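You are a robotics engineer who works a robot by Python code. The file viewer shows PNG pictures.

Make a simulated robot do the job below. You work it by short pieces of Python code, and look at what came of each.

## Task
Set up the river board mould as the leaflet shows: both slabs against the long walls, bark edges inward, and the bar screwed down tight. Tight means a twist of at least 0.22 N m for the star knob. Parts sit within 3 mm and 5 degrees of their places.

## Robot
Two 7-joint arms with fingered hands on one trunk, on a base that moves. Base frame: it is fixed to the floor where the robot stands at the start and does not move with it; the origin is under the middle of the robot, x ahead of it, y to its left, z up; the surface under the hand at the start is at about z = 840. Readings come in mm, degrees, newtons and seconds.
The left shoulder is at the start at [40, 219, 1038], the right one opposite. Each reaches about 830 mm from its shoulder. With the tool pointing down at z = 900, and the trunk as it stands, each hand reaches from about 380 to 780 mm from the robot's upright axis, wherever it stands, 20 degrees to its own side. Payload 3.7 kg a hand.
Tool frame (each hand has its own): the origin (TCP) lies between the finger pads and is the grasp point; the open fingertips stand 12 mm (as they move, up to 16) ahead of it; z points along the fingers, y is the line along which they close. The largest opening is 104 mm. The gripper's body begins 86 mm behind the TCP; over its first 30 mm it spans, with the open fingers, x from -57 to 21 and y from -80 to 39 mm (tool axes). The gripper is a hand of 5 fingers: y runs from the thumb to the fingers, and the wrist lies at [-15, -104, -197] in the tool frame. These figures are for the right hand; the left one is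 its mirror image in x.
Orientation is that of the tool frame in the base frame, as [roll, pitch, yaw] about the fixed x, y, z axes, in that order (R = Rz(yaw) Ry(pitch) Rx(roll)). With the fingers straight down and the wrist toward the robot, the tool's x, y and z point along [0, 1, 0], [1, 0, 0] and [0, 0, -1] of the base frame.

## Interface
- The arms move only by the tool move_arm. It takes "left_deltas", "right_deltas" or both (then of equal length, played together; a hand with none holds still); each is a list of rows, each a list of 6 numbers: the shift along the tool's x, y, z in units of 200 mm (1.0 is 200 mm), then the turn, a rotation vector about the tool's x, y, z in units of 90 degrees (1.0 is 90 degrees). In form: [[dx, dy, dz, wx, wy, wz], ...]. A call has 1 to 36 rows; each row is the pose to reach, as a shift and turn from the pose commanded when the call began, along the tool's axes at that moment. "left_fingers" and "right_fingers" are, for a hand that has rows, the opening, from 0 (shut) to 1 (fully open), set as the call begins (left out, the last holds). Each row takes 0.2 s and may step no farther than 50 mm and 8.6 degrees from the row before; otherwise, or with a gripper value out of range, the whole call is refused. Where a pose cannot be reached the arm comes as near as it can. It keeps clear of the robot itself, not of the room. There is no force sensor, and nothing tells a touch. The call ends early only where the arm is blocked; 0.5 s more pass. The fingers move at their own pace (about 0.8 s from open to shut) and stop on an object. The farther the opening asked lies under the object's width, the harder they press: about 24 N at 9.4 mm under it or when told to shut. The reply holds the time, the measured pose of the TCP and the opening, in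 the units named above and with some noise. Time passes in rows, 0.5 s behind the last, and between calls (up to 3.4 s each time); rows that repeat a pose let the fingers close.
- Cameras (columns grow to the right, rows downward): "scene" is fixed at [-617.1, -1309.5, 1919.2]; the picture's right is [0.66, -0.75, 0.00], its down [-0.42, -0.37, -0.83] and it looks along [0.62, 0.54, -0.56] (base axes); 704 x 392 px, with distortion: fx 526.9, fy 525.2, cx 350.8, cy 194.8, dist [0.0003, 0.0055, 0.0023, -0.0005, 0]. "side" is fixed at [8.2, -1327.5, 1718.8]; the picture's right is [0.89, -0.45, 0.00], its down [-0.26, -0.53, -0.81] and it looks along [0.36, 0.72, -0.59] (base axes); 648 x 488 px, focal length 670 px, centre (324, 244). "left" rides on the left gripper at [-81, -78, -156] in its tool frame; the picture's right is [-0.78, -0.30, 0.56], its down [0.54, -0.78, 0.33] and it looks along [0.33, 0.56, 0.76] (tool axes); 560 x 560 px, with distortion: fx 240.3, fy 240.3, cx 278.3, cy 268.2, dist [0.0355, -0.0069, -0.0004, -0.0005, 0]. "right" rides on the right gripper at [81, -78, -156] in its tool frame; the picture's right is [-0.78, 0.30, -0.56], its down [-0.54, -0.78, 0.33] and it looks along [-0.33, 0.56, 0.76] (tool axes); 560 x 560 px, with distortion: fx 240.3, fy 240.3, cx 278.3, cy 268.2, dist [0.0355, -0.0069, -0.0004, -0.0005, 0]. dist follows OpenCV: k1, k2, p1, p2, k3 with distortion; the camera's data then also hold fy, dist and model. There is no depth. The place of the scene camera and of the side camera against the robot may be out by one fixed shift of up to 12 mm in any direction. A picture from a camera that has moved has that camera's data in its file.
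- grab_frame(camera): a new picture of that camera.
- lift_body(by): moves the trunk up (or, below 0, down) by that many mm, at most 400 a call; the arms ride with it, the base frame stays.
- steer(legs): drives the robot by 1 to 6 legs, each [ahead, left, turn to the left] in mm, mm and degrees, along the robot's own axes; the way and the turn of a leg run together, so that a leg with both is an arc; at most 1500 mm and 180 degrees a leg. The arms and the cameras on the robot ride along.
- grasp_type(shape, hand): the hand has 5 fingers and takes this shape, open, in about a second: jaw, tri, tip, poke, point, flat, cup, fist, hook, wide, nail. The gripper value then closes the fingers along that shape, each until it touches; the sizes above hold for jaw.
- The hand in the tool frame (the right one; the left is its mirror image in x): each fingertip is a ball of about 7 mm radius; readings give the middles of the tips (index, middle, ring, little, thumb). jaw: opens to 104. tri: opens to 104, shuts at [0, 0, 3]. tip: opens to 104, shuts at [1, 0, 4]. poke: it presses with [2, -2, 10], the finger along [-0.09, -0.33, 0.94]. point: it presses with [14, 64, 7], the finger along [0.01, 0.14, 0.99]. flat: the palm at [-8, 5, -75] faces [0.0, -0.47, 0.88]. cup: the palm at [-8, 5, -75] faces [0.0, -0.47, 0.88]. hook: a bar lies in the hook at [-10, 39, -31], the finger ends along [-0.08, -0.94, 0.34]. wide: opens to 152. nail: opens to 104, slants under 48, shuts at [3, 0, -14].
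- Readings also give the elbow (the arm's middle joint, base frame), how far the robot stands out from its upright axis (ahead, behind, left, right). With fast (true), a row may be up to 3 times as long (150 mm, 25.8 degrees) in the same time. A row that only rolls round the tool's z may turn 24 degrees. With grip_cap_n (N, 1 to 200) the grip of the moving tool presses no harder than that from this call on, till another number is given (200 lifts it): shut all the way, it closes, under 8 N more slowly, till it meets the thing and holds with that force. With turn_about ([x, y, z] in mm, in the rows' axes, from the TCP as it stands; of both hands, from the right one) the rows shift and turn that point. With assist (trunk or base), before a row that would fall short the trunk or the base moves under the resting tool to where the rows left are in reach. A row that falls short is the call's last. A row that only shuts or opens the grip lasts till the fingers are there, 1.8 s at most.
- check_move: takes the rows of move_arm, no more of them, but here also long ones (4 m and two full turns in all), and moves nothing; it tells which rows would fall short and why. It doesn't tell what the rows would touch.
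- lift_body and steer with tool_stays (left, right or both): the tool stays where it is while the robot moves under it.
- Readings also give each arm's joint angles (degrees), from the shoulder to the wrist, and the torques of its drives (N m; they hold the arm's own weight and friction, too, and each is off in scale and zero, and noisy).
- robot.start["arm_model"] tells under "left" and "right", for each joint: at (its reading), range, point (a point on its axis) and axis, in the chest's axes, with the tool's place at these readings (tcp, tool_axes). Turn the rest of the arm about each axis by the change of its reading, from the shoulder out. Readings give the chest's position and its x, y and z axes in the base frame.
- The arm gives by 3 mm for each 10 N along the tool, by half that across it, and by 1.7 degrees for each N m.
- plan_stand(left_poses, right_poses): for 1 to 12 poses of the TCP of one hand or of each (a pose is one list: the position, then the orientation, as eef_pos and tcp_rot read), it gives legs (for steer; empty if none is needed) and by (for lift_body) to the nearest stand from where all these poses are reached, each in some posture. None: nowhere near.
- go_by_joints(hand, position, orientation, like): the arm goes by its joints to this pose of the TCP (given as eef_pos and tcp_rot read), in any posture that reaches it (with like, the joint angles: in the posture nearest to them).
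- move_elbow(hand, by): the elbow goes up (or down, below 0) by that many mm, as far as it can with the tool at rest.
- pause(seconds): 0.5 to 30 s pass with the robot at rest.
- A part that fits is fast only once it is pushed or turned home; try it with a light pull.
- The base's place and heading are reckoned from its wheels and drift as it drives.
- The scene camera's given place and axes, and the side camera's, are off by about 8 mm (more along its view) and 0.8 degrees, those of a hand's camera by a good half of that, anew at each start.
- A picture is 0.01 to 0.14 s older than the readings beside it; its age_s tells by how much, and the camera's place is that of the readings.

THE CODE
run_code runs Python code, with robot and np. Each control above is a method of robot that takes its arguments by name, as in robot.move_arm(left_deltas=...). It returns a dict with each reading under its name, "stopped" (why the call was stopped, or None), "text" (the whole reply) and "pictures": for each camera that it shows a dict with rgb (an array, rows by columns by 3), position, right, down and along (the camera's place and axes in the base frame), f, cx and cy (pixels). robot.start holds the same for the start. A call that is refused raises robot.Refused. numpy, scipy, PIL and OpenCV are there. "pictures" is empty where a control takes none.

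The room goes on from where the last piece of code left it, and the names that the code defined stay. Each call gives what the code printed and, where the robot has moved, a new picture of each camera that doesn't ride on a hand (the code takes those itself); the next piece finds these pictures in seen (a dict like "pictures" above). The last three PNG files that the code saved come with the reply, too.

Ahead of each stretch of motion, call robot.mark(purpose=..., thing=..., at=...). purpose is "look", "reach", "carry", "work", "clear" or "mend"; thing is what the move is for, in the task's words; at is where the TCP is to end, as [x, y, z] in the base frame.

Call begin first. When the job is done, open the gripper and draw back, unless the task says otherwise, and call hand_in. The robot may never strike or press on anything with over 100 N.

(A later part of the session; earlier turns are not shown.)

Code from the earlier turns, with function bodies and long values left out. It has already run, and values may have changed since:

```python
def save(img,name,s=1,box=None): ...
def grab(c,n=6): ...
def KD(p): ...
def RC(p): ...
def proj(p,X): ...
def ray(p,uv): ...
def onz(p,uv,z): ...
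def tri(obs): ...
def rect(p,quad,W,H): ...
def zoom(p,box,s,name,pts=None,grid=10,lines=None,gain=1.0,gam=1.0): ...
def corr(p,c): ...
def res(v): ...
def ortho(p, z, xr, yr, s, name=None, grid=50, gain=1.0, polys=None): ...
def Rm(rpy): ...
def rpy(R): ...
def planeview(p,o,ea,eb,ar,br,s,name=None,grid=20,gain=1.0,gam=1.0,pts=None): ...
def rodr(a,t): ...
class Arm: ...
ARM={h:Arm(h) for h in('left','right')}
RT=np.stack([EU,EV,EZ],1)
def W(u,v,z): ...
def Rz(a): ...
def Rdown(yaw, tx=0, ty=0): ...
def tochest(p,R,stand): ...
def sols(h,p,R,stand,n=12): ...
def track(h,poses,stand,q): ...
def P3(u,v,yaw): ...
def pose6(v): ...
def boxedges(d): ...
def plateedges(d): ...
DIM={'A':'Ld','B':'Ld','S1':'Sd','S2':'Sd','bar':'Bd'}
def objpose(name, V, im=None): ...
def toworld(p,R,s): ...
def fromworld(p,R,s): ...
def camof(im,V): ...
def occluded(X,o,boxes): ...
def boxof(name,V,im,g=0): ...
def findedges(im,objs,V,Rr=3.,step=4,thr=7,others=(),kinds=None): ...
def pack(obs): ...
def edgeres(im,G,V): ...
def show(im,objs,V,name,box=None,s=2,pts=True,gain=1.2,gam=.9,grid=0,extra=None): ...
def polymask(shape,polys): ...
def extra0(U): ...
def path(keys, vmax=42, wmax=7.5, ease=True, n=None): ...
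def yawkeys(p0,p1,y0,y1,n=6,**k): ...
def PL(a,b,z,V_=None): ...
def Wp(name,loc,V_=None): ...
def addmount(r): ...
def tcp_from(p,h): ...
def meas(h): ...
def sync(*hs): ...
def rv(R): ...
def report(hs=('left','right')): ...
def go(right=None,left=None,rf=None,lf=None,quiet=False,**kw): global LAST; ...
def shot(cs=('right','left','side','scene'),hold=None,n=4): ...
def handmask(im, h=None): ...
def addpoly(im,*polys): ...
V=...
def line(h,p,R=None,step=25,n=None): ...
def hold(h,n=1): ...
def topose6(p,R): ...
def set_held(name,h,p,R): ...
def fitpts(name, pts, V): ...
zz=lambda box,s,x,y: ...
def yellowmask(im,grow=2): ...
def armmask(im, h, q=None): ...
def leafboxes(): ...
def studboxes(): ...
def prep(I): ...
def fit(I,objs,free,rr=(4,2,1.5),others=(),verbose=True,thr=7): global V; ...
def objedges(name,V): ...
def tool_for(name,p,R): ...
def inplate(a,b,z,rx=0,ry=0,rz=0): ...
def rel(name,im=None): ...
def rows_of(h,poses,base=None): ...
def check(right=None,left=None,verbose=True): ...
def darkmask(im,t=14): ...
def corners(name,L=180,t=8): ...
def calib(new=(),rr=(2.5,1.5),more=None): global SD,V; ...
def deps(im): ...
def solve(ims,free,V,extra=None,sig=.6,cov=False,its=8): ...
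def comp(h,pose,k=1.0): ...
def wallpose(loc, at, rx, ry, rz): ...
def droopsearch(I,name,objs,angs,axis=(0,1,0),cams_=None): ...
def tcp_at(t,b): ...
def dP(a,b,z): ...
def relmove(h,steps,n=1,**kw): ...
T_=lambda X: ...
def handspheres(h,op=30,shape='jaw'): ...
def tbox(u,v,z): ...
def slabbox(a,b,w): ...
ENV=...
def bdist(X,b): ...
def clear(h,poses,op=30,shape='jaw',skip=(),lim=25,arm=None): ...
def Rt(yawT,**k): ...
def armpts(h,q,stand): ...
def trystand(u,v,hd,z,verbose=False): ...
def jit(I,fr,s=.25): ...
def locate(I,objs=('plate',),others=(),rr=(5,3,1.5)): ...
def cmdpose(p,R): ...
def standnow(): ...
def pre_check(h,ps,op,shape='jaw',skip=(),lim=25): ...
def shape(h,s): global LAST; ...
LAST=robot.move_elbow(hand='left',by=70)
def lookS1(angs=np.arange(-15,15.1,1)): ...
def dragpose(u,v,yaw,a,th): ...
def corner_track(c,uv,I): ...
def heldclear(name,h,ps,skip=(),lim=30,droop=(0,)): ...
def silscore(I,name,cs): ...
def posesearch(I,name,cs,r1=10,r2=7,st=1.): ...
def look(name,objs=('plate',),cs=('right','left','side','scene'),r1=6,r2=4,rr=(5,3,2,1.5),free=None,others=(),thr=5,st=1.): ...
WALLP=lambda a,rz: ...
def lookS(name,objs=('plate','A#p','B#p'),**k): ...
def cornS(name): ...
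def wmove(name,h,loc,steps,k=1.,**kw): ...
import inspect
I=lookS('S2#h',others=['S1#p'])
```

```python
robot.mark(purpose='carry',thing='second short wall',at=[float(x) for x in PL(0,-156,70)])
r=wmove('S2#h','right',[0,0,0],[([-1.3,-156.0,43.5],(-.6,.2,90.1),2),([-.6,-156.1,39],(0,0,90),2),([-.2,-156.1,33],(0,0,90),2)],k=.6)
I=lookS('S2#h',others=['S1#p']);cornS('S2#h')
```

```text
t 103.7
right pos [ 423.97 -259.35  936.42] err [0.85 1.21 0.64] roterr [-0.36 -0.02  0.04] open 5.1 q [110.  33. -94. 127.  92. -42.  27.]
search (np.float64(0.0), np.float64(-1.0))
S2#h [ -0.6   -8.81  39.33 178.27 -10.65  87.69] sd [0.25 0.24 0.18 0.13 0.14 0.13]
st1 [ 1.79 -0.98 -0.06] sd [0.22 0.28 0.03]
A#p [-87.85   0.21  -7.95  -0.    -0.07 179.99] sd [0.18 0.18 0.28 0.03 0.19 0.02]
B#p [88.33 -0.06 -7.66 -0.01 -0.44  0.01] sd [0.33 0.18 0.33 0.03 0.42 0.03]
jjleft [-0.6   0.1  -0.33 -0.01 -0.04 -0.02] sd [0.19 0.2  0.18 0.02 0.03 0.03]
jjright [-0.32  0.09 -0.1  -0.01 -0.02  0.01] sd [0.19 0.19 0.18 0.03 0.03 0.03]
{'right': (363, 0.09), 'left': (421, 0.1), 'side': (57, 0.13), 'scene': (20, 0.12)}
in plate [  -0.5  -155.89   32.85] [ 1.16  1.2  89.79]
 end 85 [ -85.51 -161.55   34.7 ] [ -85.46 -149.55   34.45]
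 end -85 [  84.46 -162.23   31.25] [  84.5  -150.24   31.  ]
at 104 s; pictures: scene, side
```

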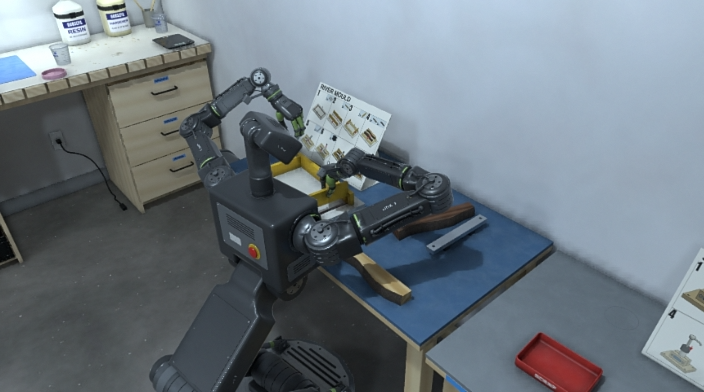

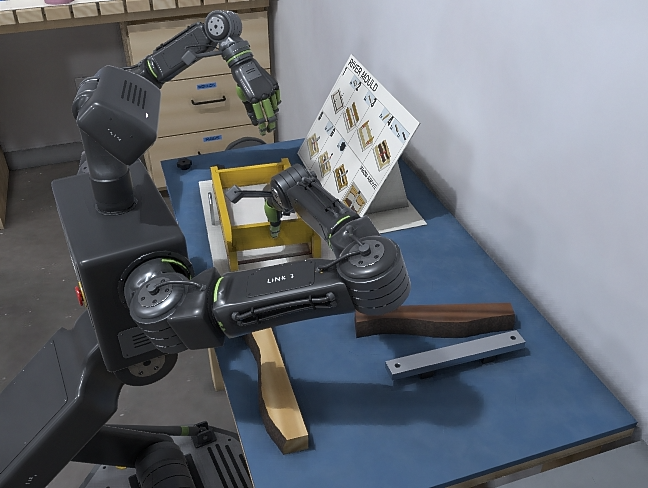

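```python
robot.mark(purpose='work',thing='second short wall',at=[float(x) for x in PL(0,-156,30)])
r=wmove('S2#h','right',[0,0,0],[([0,-156.1,20],(0.3,.4,90),2),([0,-156.1,2],(0.2,0,90),3),([0,-156.1,-10.5],(0,0,90),3)],k=.6)
I=lookS('S2#h',others=['S1#p']);cornS('S2#h')
show(I['left'],['S2#h','A#p','B#p','plate'],V,'a.png',(250,100,440,220),5)
show(I['right'],['S2#h','A#p','B#p','plate'],V,'b.png',(60,100,500,540),2)
```

```text
t 105.6
right pos [ 423.46 -259.18  895.69] err [0.55 1.85 2.95] roterr [-0.01  0.11 -0.09] open 4.9 q [104.  34. -97. 130.  79. -38.  32.]
search (np.float64(-5.0), np.float64(-4.0))
S2#h [ -4.88 -11.06  36.02 174.93 -11.44  89.86] sd [1.25 1.02 0.36 0.28 0.99 0.29]
st1 [ 1.55 -1.33 -0.05] sd [0.22 0.27 0.03]
A#p [-88.11   0.39  -7.69  -0.     0.17 179.93] sd [0.2  0.18 0.26 0.03 0.21 0.02]
B#p [88.14  0.13 -7.43 -0.   -0.67 -0.  ] sd [0.35 0.17 0.31 0.03 0.41 0.03]
jjleft [-0.46  0.31 -0.26 -0.04 -0.04 -0.01] sd [0.2  0.2  0.19 0.02 0.03 0.03]
jjright [-0.46  0.3  -0.12 -0.05 -0.04  0.01] sd [0.19 0.18 0.18 0.03 0.03 0.03]
{'right': (291, 0.1), 'left': (359, 0.09), 'side': (58, 0.16), 'scene': (8, 0.16)}
in plate [   3.81 -158.04   -5.29] [-2.72  0.56 87.77]
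 end 85 [ -81.27 -160.77   -9.27] [ -80.8  -148.78   -9.39]
 end -85 [  88.42 -167.29   -1.2 ] [  88.88 -155.3    -1.32]
at 106 s; pictures: scene, side, a.png, b.png
```

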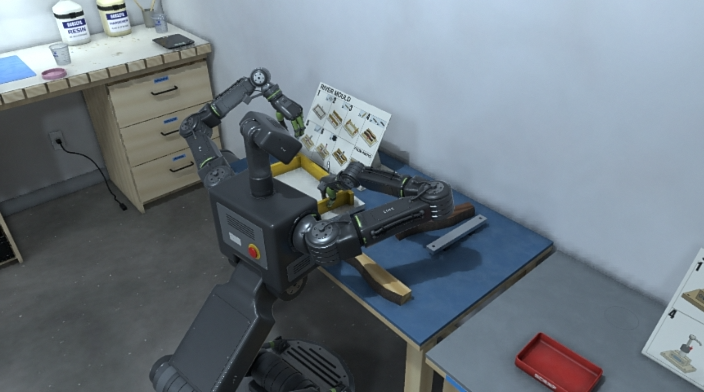

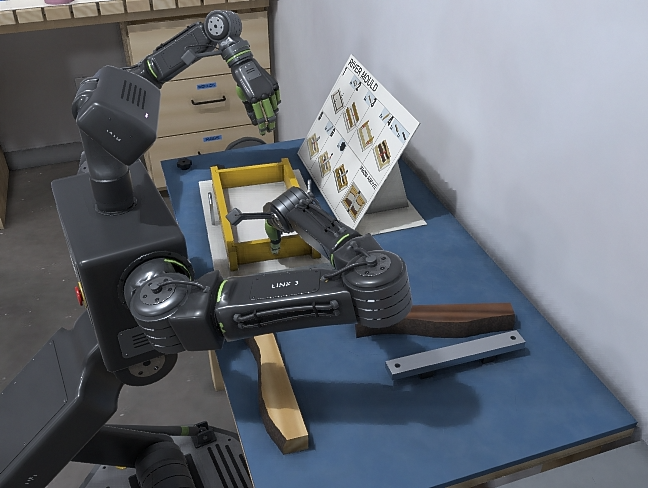

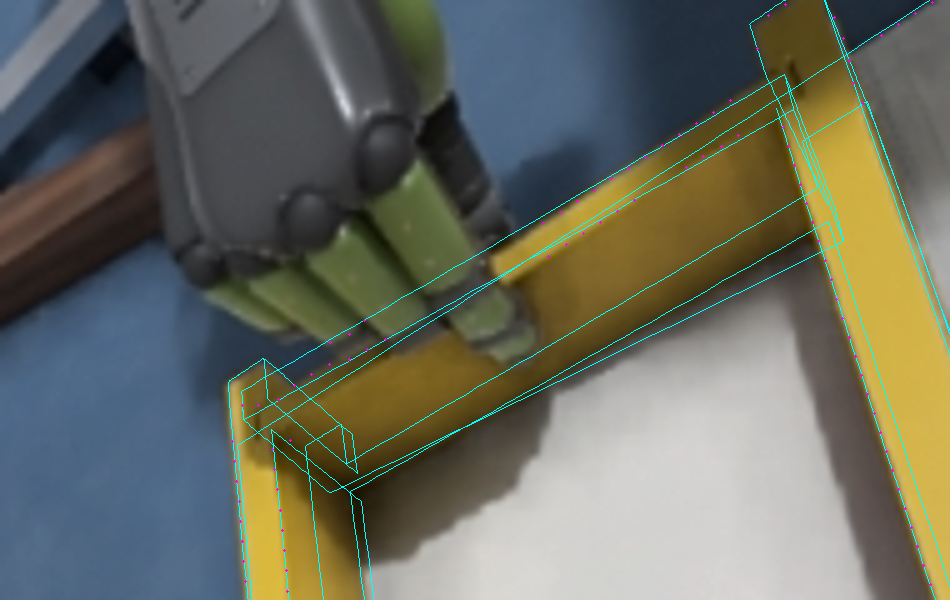

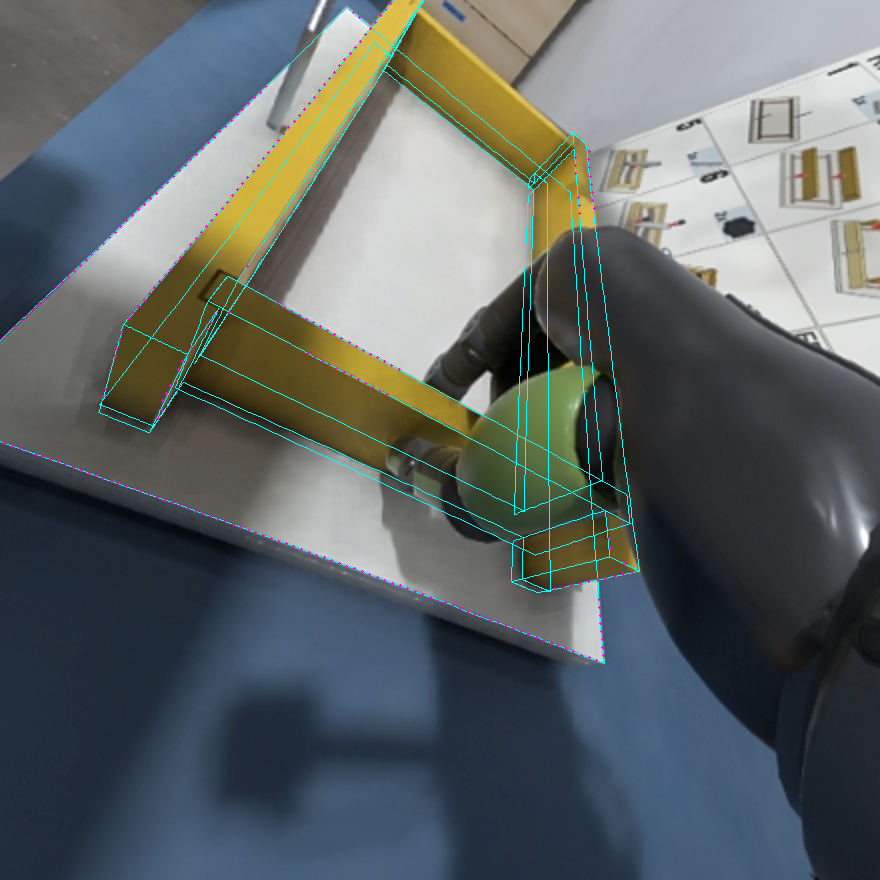

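```python
V['S2#p']=np.array([0,-156.1,-8,0,0,90.])
show(I['left'],['S2#p'],V,'a.png',(250,100,440,220),5,pts=False)
show(I['right'],['S2#p'],V,'b.png',(120,210,320,360),5,pts=False)
print(ENV.keys()); print(ENV['S1'])
```

```text
dict_keys(['room', 'table', 'leaf', 'lbase', 'strut', 'plate', 'studN', 'studF', 'A', 'dark', 'light', 'bar', 'B', 'S1'])
(array([ 458.84, -110.77,  862.49]), array([[ 0.97,  0.23,  0.  ],
       [-0.23,  0.97, -0.  ],
       [-0.  ,  0.  ,  1.  ]]), array([-85., 150.,   0.]), array([ 85., 162.,  47.]))
at 106 s; pictures: a.png, b.png
```

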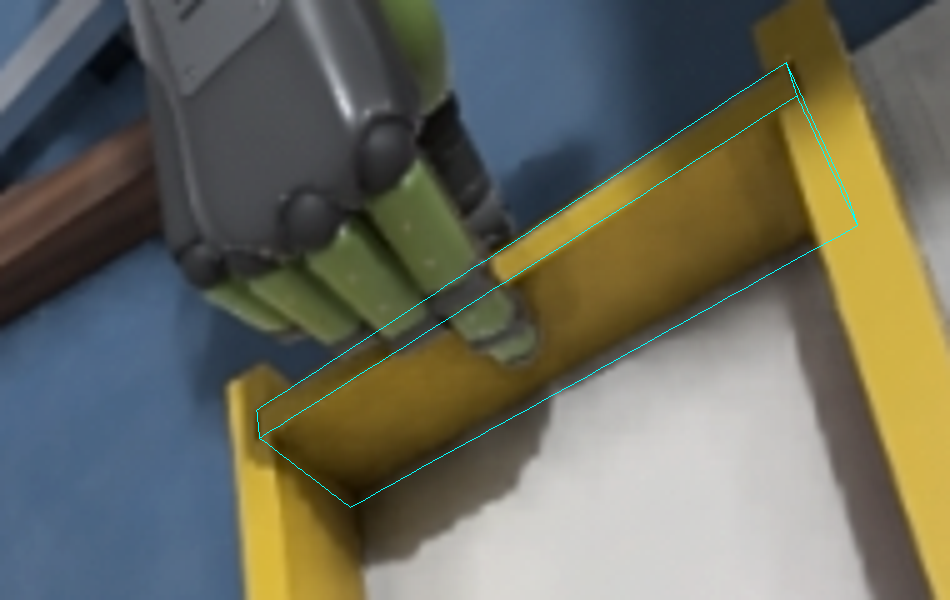

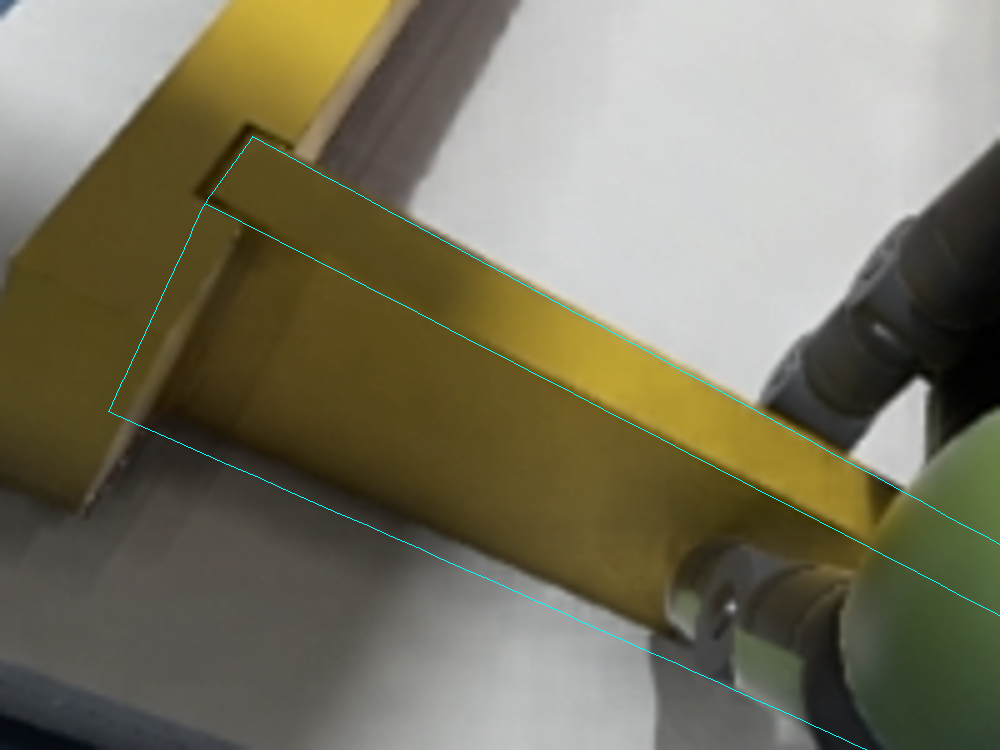

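```python
p0,R0,lo,hi=ENV['S1'];ENV['S2']=(p0,R0,np.array([-85.,-162,0]),np.array([85.,-150,47]))
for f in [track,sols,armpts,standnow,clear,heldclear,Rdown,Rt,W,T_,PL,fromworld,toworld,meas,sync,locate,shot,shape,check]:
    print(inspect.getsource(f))
print({k:v for k,v in LAST.items() if k not in('pictures','text')})
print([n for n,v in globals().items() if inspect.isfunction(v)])
```

```text
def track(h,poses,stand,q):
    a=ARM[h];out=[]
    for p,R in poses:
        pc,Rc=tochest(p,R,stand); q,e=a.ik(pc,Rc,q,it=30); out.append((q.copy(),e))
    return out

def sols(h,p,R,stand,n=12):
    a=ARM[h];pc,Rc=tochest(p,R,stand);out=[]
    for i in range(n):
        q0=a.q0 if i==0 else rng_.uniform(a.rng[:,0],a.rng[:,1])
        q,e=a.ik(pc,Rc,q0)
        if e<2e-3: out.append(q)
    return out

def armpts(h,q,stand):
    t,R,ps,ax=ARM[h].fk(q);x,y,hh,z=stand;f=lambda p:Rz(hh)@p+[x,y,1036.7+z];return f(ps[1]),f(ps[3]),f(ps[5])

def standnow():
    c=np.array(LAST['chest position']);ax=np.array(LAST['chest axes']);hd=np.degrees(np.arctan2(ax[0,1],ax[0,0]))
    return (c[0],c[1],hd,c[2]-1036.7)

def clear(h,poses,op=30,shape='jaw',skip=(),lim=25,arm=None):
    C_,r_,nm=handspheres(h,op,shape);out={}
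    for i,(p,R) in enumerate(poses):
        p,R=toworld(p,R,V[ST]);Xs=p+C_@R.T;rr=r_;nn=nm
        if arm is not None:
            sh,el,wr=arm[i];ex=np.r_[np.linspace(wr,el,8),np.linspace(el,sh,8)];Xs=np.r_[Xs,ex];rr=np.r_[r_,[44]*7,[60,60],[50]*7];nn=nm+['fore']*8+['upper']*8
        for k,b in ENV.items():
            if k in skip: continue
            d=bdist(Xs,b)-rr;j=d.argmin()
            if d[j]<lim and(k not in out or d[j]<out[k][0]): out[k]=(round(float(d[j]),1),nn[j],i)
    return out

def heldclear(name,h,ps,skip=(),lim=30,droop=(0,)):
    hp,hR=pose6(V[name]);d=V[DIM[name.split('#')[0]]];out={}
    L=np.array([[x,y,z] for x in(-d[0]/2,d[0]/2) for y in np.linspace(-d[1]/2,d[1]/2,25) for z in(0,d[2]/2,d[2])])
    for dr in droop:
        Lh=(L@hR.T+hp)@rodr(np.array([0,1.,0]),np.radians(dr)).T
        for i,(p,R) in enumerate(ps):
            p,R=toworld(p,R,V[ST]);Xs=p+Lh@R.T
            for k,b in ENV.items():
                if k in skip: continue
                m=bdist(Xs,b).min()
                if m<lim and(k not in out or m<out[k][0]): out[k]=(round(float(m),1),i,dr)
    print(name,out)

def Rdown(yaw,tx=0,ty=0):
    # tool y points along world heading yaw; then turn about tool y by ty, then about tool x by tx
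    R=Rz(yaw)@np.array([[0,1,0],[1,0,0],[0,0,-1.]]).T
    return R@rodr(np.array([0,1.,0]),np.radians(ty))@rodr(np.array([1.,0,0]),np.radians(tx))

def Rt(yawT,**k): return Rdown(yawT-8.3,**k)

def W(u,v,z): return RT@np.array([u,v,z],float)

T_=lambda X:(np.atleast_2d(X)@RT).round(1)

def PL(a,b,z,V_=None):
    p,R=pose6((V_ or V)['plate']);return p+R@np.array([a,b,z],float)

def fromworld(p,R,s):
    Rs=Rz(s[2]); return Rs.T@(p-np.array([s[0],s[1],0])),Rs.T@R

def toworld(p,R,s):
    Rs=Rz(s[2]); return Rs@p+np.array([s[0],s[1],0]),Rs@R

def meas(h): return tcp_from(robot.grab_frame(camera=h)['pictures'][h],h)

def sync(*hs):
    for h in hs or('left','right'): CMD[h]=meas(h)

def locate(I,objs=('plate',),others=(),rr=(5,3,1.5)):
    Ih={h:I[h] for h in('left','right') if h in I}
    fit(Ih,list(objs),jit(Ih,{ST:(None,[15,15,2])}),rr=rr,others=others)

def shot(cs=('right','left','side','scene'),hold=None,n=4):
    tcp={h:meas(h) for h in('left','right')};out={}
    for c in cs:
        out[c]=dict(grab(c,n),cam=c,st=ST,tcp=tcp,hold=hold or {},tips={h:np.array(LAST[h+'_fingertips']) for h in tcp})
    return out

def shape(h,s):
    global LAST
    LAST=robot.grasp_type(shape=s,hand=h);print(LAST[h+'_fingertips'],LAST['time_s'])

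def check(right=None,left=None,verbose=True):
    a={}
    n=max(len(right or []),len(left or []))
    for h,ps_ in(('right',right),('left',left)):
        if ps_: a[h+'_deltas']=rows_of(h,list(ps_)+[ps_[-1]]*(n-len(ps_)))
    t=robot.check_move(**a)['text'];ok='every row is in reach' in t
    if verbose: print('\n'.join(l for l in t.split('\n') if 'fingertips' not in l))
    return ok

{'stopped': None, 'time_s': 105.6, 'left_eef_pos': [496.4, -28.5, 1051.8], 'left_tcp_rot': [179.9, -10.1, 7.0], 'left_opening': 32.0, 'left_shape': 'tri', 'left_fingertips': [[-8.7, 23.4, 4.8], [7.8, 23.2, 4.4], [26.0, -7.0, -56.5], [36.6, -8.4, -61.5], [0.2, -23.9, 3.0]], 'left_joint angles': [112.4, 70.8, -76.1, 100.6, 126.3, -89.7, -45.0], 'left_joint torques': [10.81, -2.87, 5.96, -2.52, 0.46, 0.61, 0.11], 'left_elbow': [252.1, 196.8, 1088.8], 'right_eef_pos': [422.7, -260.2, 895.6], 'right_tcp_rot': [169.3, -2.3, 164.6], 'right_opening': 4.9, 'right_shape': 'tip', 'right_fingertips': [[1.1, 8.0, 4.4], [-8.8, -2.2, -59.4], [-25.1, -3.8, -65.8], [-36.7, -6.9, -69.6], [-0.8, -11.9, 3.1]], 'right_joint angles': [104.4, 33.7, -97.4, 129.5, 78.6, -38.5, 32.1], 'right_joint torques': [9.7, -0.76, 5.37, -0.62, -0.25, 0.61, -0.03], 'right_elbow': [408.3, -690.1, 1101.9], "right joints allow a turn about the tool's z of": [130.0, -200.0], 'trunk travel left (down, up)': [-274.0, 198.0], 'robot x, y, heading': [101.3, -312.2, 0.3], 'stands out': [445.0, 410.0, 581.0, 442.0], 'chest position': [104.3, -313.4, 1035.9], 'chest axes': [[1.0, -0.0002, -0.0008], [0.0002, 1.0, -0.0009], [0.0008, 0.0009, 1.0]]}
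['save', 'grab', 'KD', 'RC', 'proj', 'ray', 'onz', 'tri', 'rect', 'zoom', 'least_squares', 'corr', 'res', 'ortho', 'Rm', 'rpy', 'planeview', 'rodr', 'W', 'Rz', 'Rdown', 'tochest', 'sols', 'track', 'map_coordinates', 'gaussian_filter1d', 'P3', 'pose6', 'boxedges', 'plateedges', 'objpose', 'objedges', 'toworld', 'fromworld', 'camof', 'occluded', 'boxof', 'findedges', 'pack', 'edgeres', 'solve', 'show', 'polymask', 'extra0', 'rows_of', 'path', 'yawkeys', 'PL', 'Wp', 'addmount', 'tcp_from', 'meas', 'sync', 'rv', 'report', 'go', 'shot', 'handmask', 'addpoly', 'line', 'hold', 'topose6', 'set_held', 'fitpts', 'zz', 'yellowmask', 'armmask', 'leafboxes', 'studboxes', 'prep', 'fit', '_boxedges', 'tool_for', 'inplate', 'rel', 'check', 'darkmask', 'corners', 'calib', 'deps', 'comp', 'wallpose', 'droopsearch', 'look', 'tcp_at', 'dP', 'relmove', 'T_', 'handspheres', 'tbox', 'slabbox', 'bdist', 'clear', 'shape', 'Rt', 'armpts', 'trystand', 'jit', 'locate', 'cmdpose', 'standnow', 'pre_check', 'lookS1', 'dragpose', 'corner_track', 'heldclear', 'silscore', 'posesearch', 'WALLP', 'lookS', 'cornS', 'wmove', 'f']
at 106 s; pictures: none, as the robot has not moved
```

```python
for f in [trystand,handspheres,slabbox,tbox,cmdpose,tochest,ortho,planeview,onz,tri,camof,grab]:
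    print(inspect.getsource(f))
a=ARM['left'];print(a.rng, ARM['right'].rng)
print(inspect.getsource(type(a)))
I=shot()
zoom(I['side'],(230,280,560,480),3,'a.png',gain=1.3,gam=.8,grid=20)
zoom(I['scene'],(330,180,510,320),5,'b.png',gain=1.3,gam=.8,grid=20)
```

```text
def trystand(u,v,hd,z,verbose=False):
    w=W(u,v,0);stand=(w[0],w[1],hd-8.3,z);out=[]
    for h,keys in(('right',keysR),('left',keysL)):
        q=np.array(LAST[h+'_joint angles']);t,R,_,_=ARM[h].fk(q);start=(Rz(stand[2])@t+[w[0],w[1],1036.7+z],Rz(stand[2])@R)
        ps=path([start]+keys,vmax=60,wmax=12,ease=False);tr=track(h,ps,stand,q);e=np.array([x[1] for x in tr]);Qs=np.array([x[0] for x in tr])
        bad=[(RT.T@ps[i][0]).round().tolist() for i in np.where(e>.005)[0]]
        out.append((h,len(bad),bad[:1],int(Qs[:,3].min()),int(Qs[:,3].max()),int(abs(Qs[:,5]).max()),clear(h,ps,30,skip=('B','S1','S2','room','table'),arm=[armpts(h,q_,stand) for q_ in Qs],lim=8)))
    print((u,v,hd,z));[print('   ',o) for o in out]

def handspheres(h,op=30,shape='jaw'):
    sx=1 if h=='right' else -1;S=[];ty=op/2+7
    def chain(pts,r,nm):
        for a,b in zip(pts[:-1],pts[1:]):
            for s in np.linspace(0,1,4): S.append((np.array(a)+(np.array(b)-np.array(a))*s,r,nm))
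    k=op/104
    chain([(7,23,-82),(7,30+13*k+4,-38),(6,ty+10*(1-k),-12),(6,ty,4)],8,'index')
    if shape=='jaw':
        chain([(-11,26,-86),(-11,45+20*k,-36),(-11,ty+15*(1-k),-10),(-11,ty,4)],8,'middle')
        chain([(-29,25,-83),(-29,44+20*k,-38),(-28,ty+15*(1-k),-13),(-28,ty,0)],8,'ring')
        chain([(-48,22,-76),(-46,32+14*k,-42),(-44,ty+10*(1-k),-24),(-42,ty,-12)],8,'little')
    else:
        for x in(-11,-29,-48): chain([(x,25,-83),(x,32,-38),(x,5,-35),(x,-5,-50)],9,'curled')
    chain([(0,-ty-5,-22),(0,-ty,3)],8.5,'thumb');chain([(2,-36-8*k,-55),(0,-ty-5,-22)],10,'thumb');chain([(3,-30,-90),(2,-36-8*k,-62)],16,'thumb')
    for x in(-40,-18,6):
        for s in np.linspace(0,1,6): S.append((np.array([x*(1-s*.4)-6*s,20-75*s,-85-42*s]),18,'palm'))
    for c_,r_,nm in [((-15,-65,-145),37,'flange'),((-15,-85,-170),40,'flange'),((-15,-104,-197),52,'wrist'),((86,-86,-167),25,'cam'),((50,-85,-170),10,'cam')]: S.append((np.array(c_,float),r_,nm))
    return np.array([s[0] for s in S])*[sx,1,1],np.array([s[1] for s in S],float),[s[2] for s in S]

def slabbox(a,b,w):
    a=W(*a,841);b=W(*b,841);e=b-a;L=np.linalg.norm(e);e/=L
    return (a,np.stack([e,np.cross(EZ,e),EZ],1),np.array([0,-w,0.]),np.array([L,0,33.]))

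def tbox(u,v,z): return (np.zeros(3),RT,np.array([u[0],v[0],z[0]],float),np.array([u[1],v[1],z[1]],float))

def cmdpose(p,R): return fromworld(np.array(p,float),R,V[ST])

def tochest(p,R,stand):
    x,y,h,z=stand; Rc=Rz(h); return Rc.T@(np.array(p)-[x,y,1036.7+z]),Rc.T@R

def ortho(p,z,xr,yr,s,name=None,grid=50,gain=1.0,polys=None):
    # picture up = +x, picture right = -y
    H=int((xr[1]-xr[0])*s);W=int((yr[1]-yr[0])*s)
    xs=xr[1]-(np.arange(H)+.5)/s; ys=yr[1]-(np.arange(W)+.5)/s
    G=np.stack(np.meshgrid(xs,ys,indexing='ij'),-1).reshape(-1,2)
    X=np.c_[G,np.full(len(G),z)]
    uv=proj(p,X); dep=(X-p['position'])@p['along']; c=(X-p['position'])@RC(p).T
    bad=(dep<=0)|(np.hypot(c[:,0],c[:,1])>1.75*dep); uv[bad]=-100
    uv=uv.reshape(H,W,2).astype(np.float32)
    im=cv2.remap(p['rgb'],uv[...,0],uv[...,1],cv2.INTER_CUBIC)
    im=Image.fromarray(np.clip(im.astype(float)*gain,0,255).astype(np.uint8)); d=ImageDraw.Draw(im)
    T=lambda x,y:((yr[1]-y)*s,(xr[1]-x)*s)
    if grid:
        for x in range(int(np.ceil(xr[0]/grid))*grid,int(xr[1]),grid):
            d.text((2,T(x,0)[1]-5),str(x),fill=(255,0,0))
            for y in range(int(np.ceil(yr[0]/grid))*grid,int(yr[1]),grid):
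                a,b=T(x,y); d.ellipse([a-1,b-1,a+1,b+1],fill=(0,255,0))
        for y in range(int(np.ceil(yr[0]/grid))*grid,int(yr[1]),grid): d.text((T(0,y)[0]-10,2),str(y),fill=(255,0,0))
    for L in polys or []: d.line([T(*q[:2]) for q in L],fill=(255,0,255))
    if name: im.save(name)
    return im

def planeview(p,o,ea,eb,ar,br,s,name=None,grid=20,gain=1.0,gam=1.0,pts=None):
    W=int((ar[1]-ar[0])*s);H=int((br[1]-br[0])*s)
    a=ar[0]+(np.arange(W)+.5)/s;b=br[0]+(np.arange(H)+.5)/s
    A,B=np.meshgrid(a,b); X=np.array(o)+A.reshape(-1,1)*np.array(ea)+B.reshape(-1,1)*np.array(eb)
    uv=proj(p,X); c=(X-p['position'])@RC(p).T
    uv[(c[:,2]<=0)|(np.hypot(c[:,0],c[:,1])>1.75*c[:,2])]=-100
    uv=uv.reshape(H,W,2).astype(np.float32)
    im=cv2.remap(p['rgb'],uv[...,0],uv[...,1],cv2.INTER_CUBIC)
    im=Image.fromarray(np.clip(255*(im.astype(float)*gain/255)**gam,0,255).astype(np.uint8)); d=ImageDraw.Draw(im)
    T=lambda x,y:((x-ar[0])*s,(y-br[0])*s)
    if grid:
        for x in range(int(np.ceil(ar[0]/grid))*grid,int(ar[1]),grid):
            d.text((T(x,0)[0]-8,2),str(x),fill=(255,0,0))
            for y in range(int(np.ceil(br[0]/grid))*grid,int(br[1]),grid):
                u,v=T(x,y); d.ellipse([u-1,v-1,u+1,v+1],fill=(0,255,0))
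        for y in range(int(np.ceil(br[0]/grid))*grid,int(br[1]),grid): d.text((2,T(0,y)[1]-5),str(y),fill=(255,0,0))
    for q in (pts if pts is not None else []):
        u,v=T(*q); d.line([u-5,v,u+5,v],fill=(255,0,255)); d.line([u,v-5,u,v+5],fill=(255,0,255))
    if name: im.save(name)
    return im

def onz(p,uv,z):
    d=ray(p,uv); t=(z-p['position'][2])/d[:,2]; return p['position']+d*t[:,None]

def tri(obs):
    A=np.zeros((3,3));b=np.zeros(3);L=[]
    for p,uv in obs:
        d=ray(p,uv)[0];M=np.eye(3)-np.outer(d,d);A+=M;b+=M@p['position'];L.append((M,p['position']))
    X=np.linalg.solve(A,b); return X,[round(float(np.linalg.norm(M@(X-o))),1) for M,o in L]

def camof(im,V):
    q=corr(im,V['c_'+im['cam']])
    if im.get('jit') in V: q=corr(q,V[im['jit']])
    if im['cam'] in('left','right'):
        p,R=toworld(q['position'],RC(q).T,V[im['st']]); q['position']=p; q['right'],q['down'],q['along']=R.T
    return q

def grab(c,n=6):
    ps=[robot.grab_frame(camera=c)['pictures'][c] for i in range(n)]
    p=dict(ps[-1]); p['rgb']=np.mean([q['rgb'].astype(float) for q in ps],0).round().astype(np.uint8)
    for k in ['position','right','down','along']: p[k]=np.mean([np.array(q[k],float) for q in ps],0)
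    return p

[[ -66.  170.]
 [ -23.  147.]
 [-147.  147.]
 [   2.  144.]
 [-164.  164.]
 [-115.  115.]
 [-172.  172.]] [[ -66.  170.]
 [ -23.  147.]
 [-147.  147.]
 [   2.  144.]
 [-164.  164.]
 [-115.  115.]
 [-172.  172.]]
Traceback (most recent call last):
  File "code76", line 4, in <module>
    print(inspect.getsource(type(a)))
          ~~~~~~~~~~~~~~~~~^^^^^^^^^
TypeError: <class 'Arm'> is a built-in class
at 106 s; pictures: none, as the robot has not moved
```

```python
I=shot()
zoom(I['side'],(230,280,560,480),3,'a.png',gain=1.3,gam=.8,grid=20)
zoom(I['scene'],(330,180,510,320),5,'b.png',gain=1.3,gam=.8,grid=20)
def tview(im,z,ur,vr,s,name,**k):
    # picture up=+u, right=-v ; x axis label = -v, y label = -u
    return planeview(camof(im,V),[0,0,z],-RT[:,1],-RT[:,0],(-vr[1],-vr[0]),(-ur[1],-ur[0]),s,name,**k)
tview(I['side'],875,(300,900),(-720,-340),1.7,'c.png',gain=1.3,gam=.8,grid=50)
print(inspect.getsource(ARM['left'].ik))
```

```text
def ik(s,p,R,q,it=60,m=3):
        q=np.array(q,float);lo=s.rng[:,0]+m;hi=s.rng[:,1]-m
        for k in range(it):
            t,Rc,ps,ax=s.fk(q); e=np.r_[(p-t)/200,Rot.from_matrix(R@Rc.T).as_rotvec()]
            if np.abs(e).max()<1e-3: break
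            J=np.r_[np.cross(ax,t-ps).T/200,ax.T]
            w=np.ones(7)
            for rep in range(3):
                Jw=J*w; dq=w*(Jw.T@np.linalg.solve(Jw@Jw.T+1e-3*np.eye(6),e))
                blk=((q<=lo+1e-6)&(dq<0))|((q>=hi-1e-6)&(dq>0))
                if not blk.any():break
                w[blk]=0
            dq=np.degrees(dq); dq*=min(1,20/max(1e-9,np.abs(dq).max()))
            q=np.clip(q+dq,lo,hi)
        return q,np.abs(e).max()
at 106 s; pictures: a.png, b.png, c.png
```

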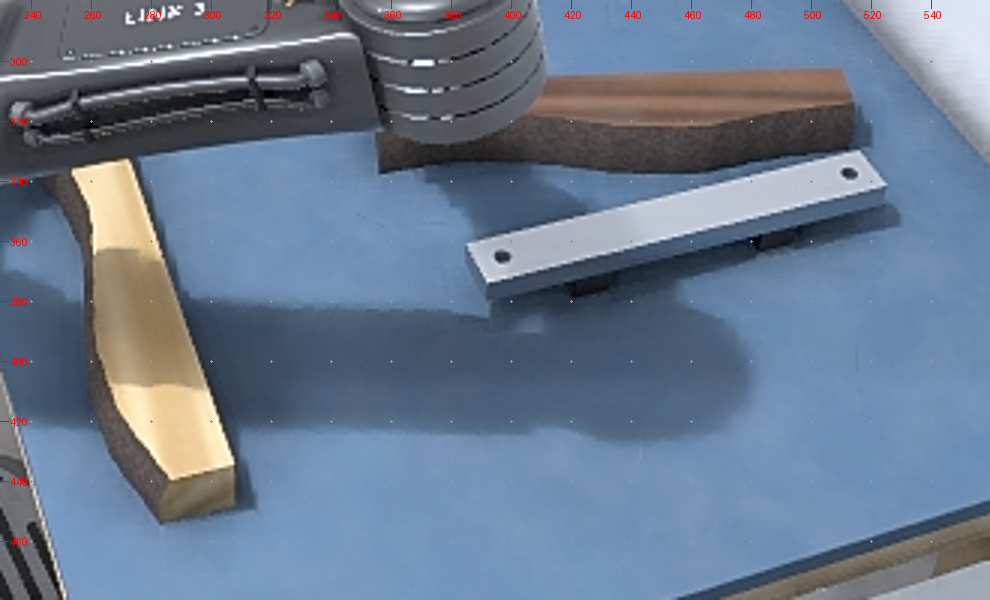

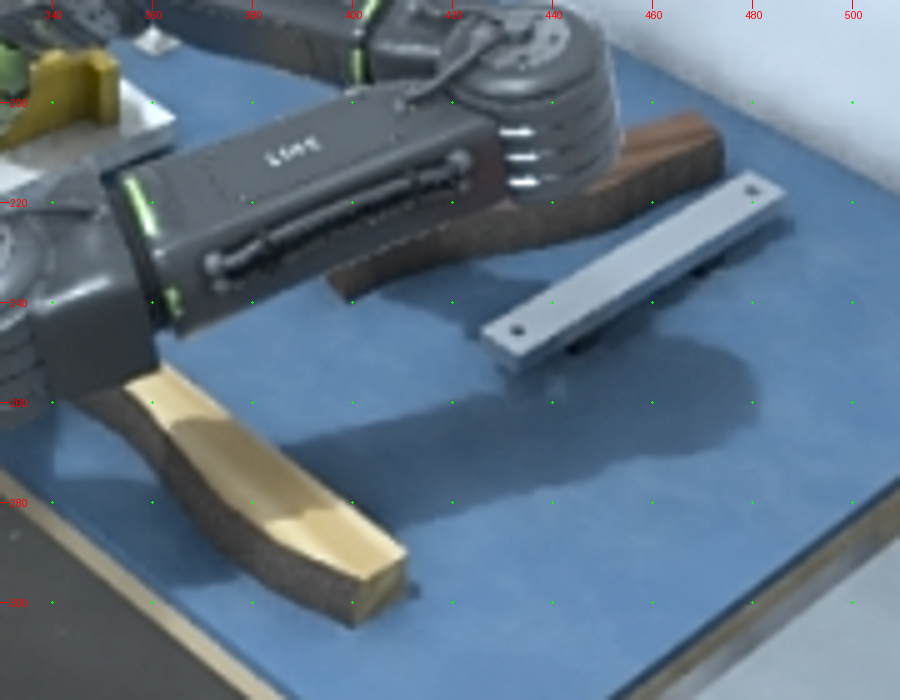

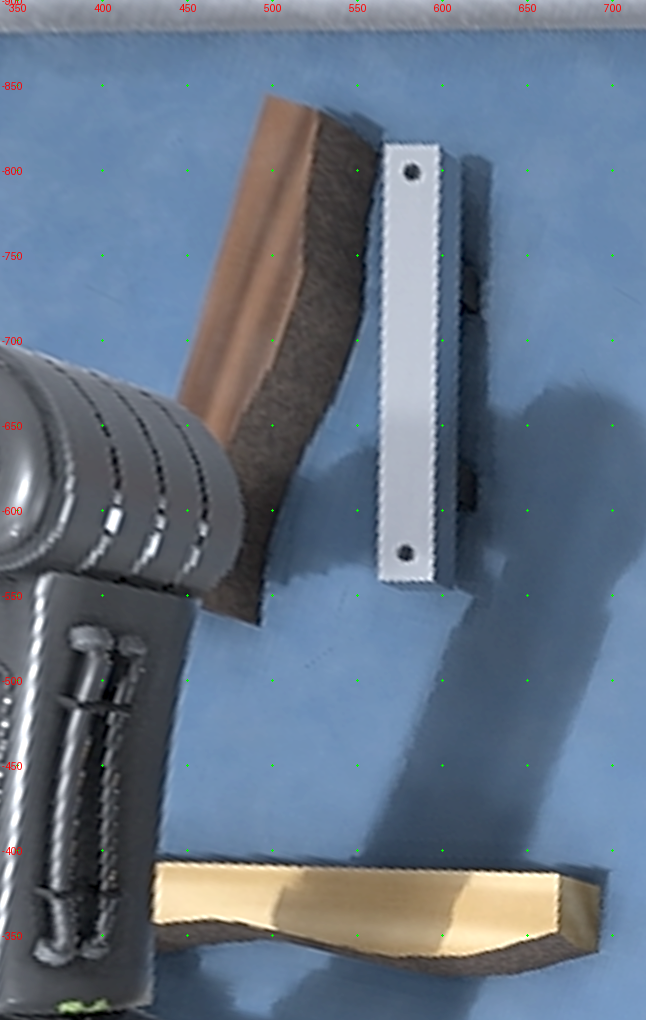

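```python
_objedges=objedges;_boxof=boxof;_deps=deps
DIM['light']='Wd';DIM['dark']='Wd';V['Wd']=np.array([40,298,33.]);V['bs']=np.array([8.,8.])
def objedges(name,V):
    b=name.split('#')[0]
    if b not in('light','dark'): return _objedges(name,V)
    w=V[b+'w'];_,L,h=V['Wd'];s=V['bs'][int(b=='dark')];ys=np.linspace(-L/2,L/2,len(w));X=[1,0,0];Zp=[0,0,1];Zm=[0,0,-1];E=[]
    E+=[([0,-L/2,h],[0,L/2,h],X,Zp,'top'),([0,-L/2,0],[0,L/2,0],X,Zm,'bot')]
    nb=lambda i:np.array([-1,-(w[i+1]-w[i])/(ys[1]-ys[0]),s/h])/np.linalg.norm([-1,(w[i+1]-w[i])/(ys[1]-ys[0]),s/h])
    for sg,i in((-1,0),(1,-1)):
        Y=[0,sg,0];y=sg*L/2
        E+=[([0,y,0],[0,y,h],X,Y,'ver'),([0,y,h],[-w[i],y,h],Y,Zp,'top'),([0,y,0],[-w[i]-s,y,0],Y,Zm,'bot'),([-w[i]-s,y,0],[-w[i],y,h],nb(0 if sg<0 else len(w)-2),Y,'ver')]
    for i in range(len(w)-1):
        E+=[([-w[i],ys[i],h],[-w[i+1],ys[i+1],h],nb(i),Zp,'top'),([-w[i]-s,ys[i],0],[-w[i+1]-s,ys[i+1],0],nb(i),Zm,'bot')]
    return E
def boxof(name,V,im,g=0):
    b=name.split('#')[0]
    if b not in('light','dark'): return _boxof(name,V,im,g)
    p,R=objpose(name,V,im);_,L,h=V['Wd'];return p,R,np.array([-V[b+'w'].max()-4-g,-L/2-g,-g]),np.array([g,L/2+g,h+g])
def deps(im):
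    d=_deps(im)
    for n in im['G']:
        b=n.split('#')[0]
        if b in('light','dark'): d|={b+'w','bs'}
    return d
def slabinit(n,a,b,pts):
    a=W(*a,0);b=W(*b,0);m=(a+b)/2;e=(b-a)/np.linalg.norm(b-a);yaw=np.degrees(np.arctan2(e[1],e[0]))-90;R=Rz(yaw)
    L=(np.array([W(*p,0) for p in pts])-m)@R;o=np.argsort(L[:,1]);V[n]=np.array([m[0],m[1],yaw]);V[n+'w']=np.interp(np.linspace(-149,149,13),L[o,1],-L[o,0]);print(n,V[n],V[n+'w'])
slabinit('light',(386,-667.8),(394.5,-370.3),[(344.7,-369),(356,-418),(359.6,-468),(349.3,-515),(339,-563),(338.5,-615),(352,-667)])
slabinit('dark',(845.6,-495.5),(559,-412.3),[(545,-453),(598,-459),(645,-477),(685.5,-499),(738,-516.6),(788.5,-520),(836,-527)])
I=prep(shot());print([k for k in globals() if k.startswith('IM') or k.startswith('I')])
show(I['side'],['light','dark','bar'],V,'a.png',(230,280,560,480),3,gain=1.3,gam=.8)
show(I['left'],['light','dark','bar'],V,'b.png',(200,60,400,200),5,gain=1.3,gam=.8)
show(I['right'],['light','dark','bar'],V,'c.png',None,2,gain=1.3,gam=.8)
```

```text
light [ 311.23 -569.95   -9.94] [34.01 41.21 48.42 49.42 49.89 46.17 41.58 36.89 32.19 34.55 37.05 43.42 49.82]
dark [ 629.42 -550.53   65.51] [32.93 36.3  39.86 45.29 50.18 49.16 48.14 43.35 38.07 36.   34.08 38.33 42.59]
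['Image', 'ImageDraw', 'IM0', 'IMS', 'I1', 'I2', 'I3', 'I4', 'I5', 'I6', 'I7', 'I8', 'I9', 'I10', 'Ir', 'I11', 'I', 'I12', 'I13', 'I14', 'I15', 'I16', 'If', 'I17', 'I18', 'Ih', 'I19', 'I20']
at 106 s; pictures: a.png, b.png, c.png
```

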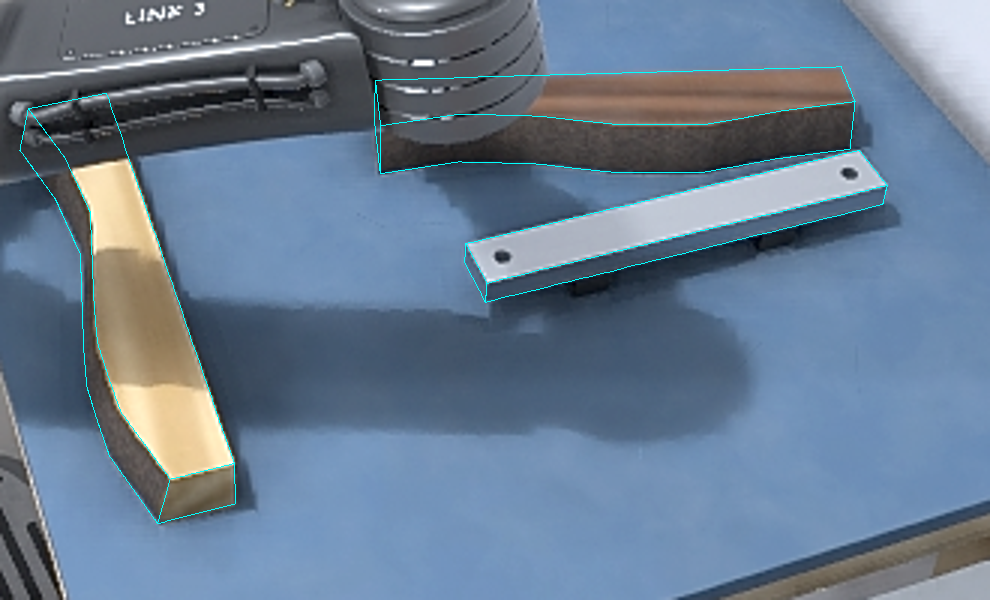

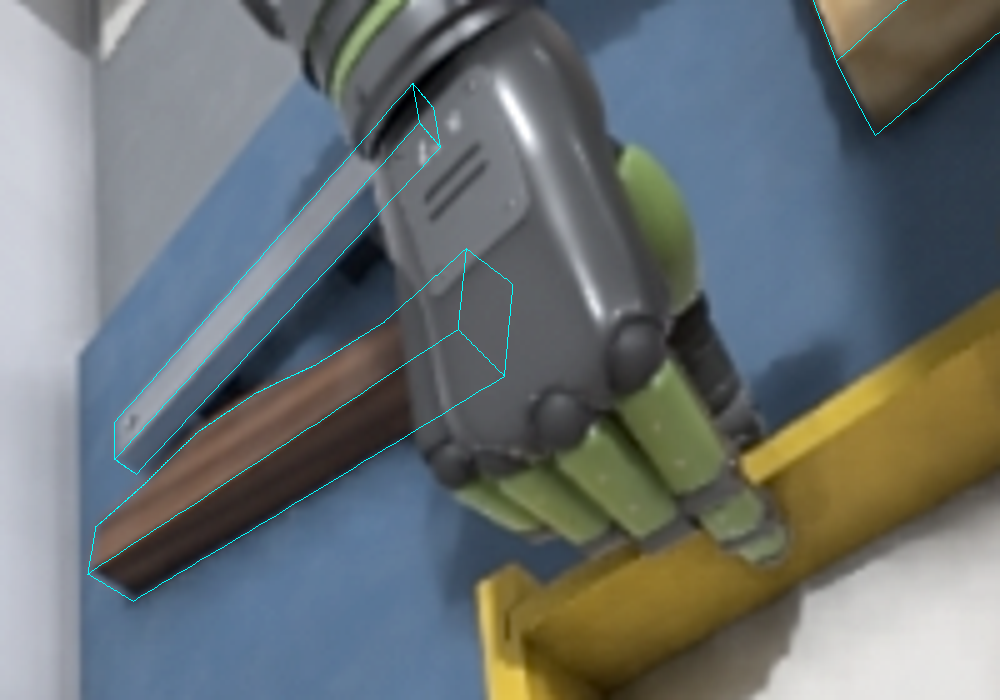

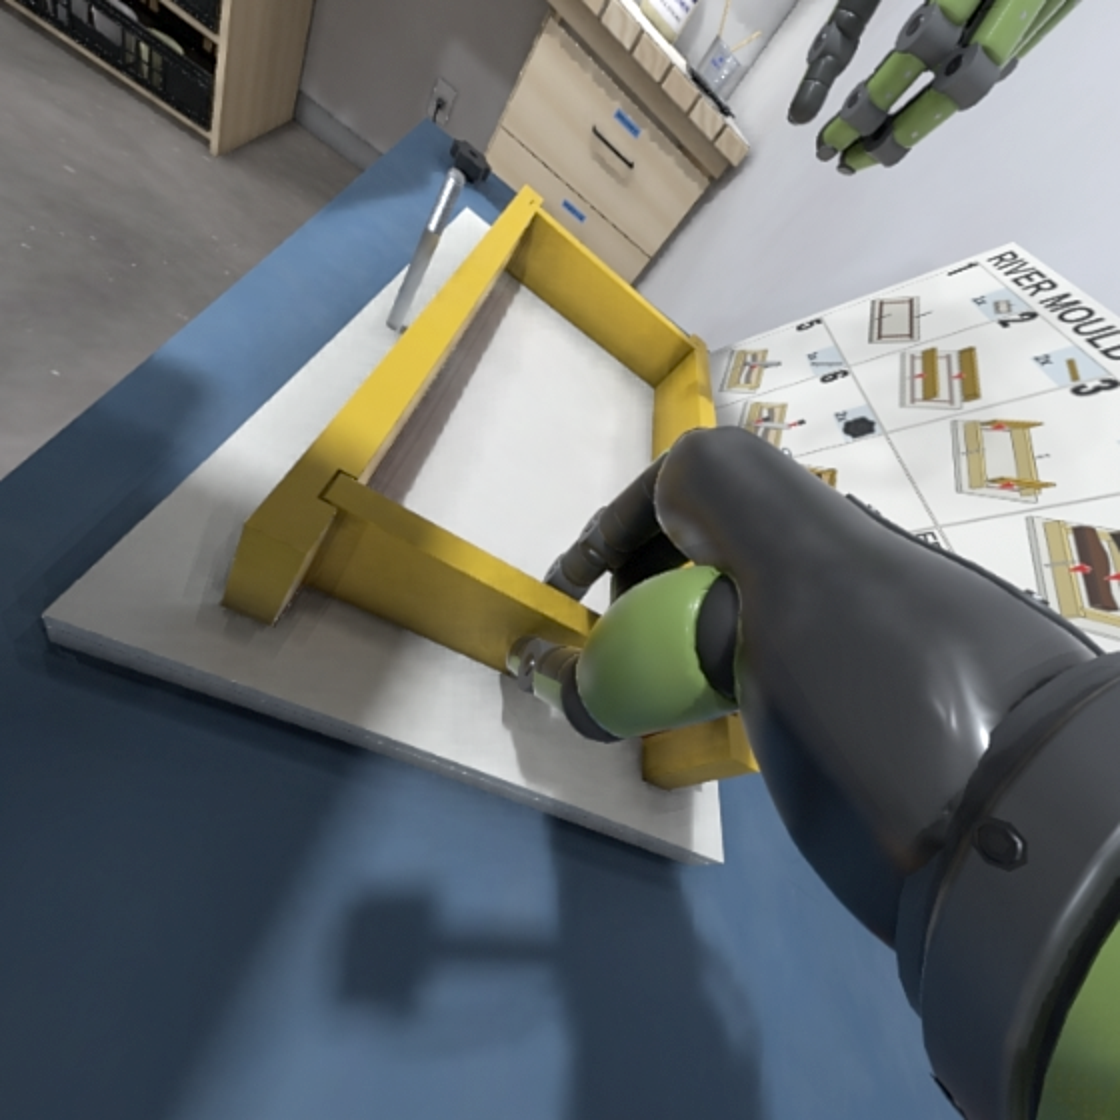

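```python
J={'side':I['side'],'scene':I['scene'],'left':I['left']}
for nm in ['I12','I14','I16','I18','I20']:
    G=globals()[nm]
    for c in('side','scene'):
        if c in G and 'mask' in G[c]: J[nm+c]=G[c]
print(list(J))
I['left']['jit']=None
fr={'light':(None,[3,3,1]),'dark':(None,[3,3,1]),'Wd':(None,[0,2,2]),'bs':(None,[2,2]),'lightw':(None,[2]*13),'darkw':(None,[2]*13),'bar':(None,[2,2,1])}
fit(J,['light','dark','bar'],fr,rr=(2,1.5,1.2),others=['plate'],thr=5)
for n in('light','dark'):
    w=V[n+'w']+V['bs'][int(n=='dark')]/2;ys=np.linspace(-149,149,13);yy=np.linspace(-149,149,299);ww=np.interp(yy,ys,w);print(n,'com',-(ww**2/2).sum()/ww.sum(),(ww*yy).sum()/ww.sum(),'vol',ww.sum()*33e-3)
```

```text
['side', 'scene', 'left', 'I12side', 'I12scene', 'I14side', 'I14scene', 'I16side', 'I16scene', 'I18side', 'I18scene', 'I20side', 'I20scene']
light [ 311.05 -570.11   -9.89] sd [0.1  0.19 0.06]
dark [ 628.19 -551.14   65.5 ] sd [0.31 0.2  0.09]
Wd [ 40.   299.31  33.2 ] sd [0.   0.35 0.15]
bs [6.95 7.56] sd [0.21 0.3 ]
lightw [35.78 40.7  49.65 50.11 51.37 47.   40.85 36.89 32.07 34.17 38.43 43.23 52.35] sd [0.33 0.39 0.4  0.49 0.7  0.86 0.97 0.97 0.97 0.99 1.05 1.17 0.5 ]
darkw [34.66 35.93 38.93 44.9  51.07 49.56 48.18 42.76 37.03 34.79 33.18 38.04 43.43] sd [0.8  0.74 0.7  0.57 0.56 0.56 0.6  0.66 0.81 0.89 0.89 0.97 1.06]
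bar [ 595.59 -673.42  -99.17] sd [0.19 0.06 0.05]
{'side': (217, 0.06), 'scene': (60, 0.1), 'left': (126, 0.29), 'I12side': (147, 0.06), 'I12scene': (34, 0.11), 'I14side': (201, 0.05), 'I14scene': (41, 0.13), 'I16side': (254, 0.07), 'I16scene': (96, 0.1), 'I18side': (180, 0.06), 'I18scene': (35, 0.14), 'I20side': (249, 0.07), 'I20scene': (83, 0.11)}
light com -23.34477686328651 -3.587241919164624 vol 452.4777956313614
dark com -22.80345441022541 -2.3794729295304946 vol 442.93122181151534
at 106 s; pictures: none, as the robot has not moved
```

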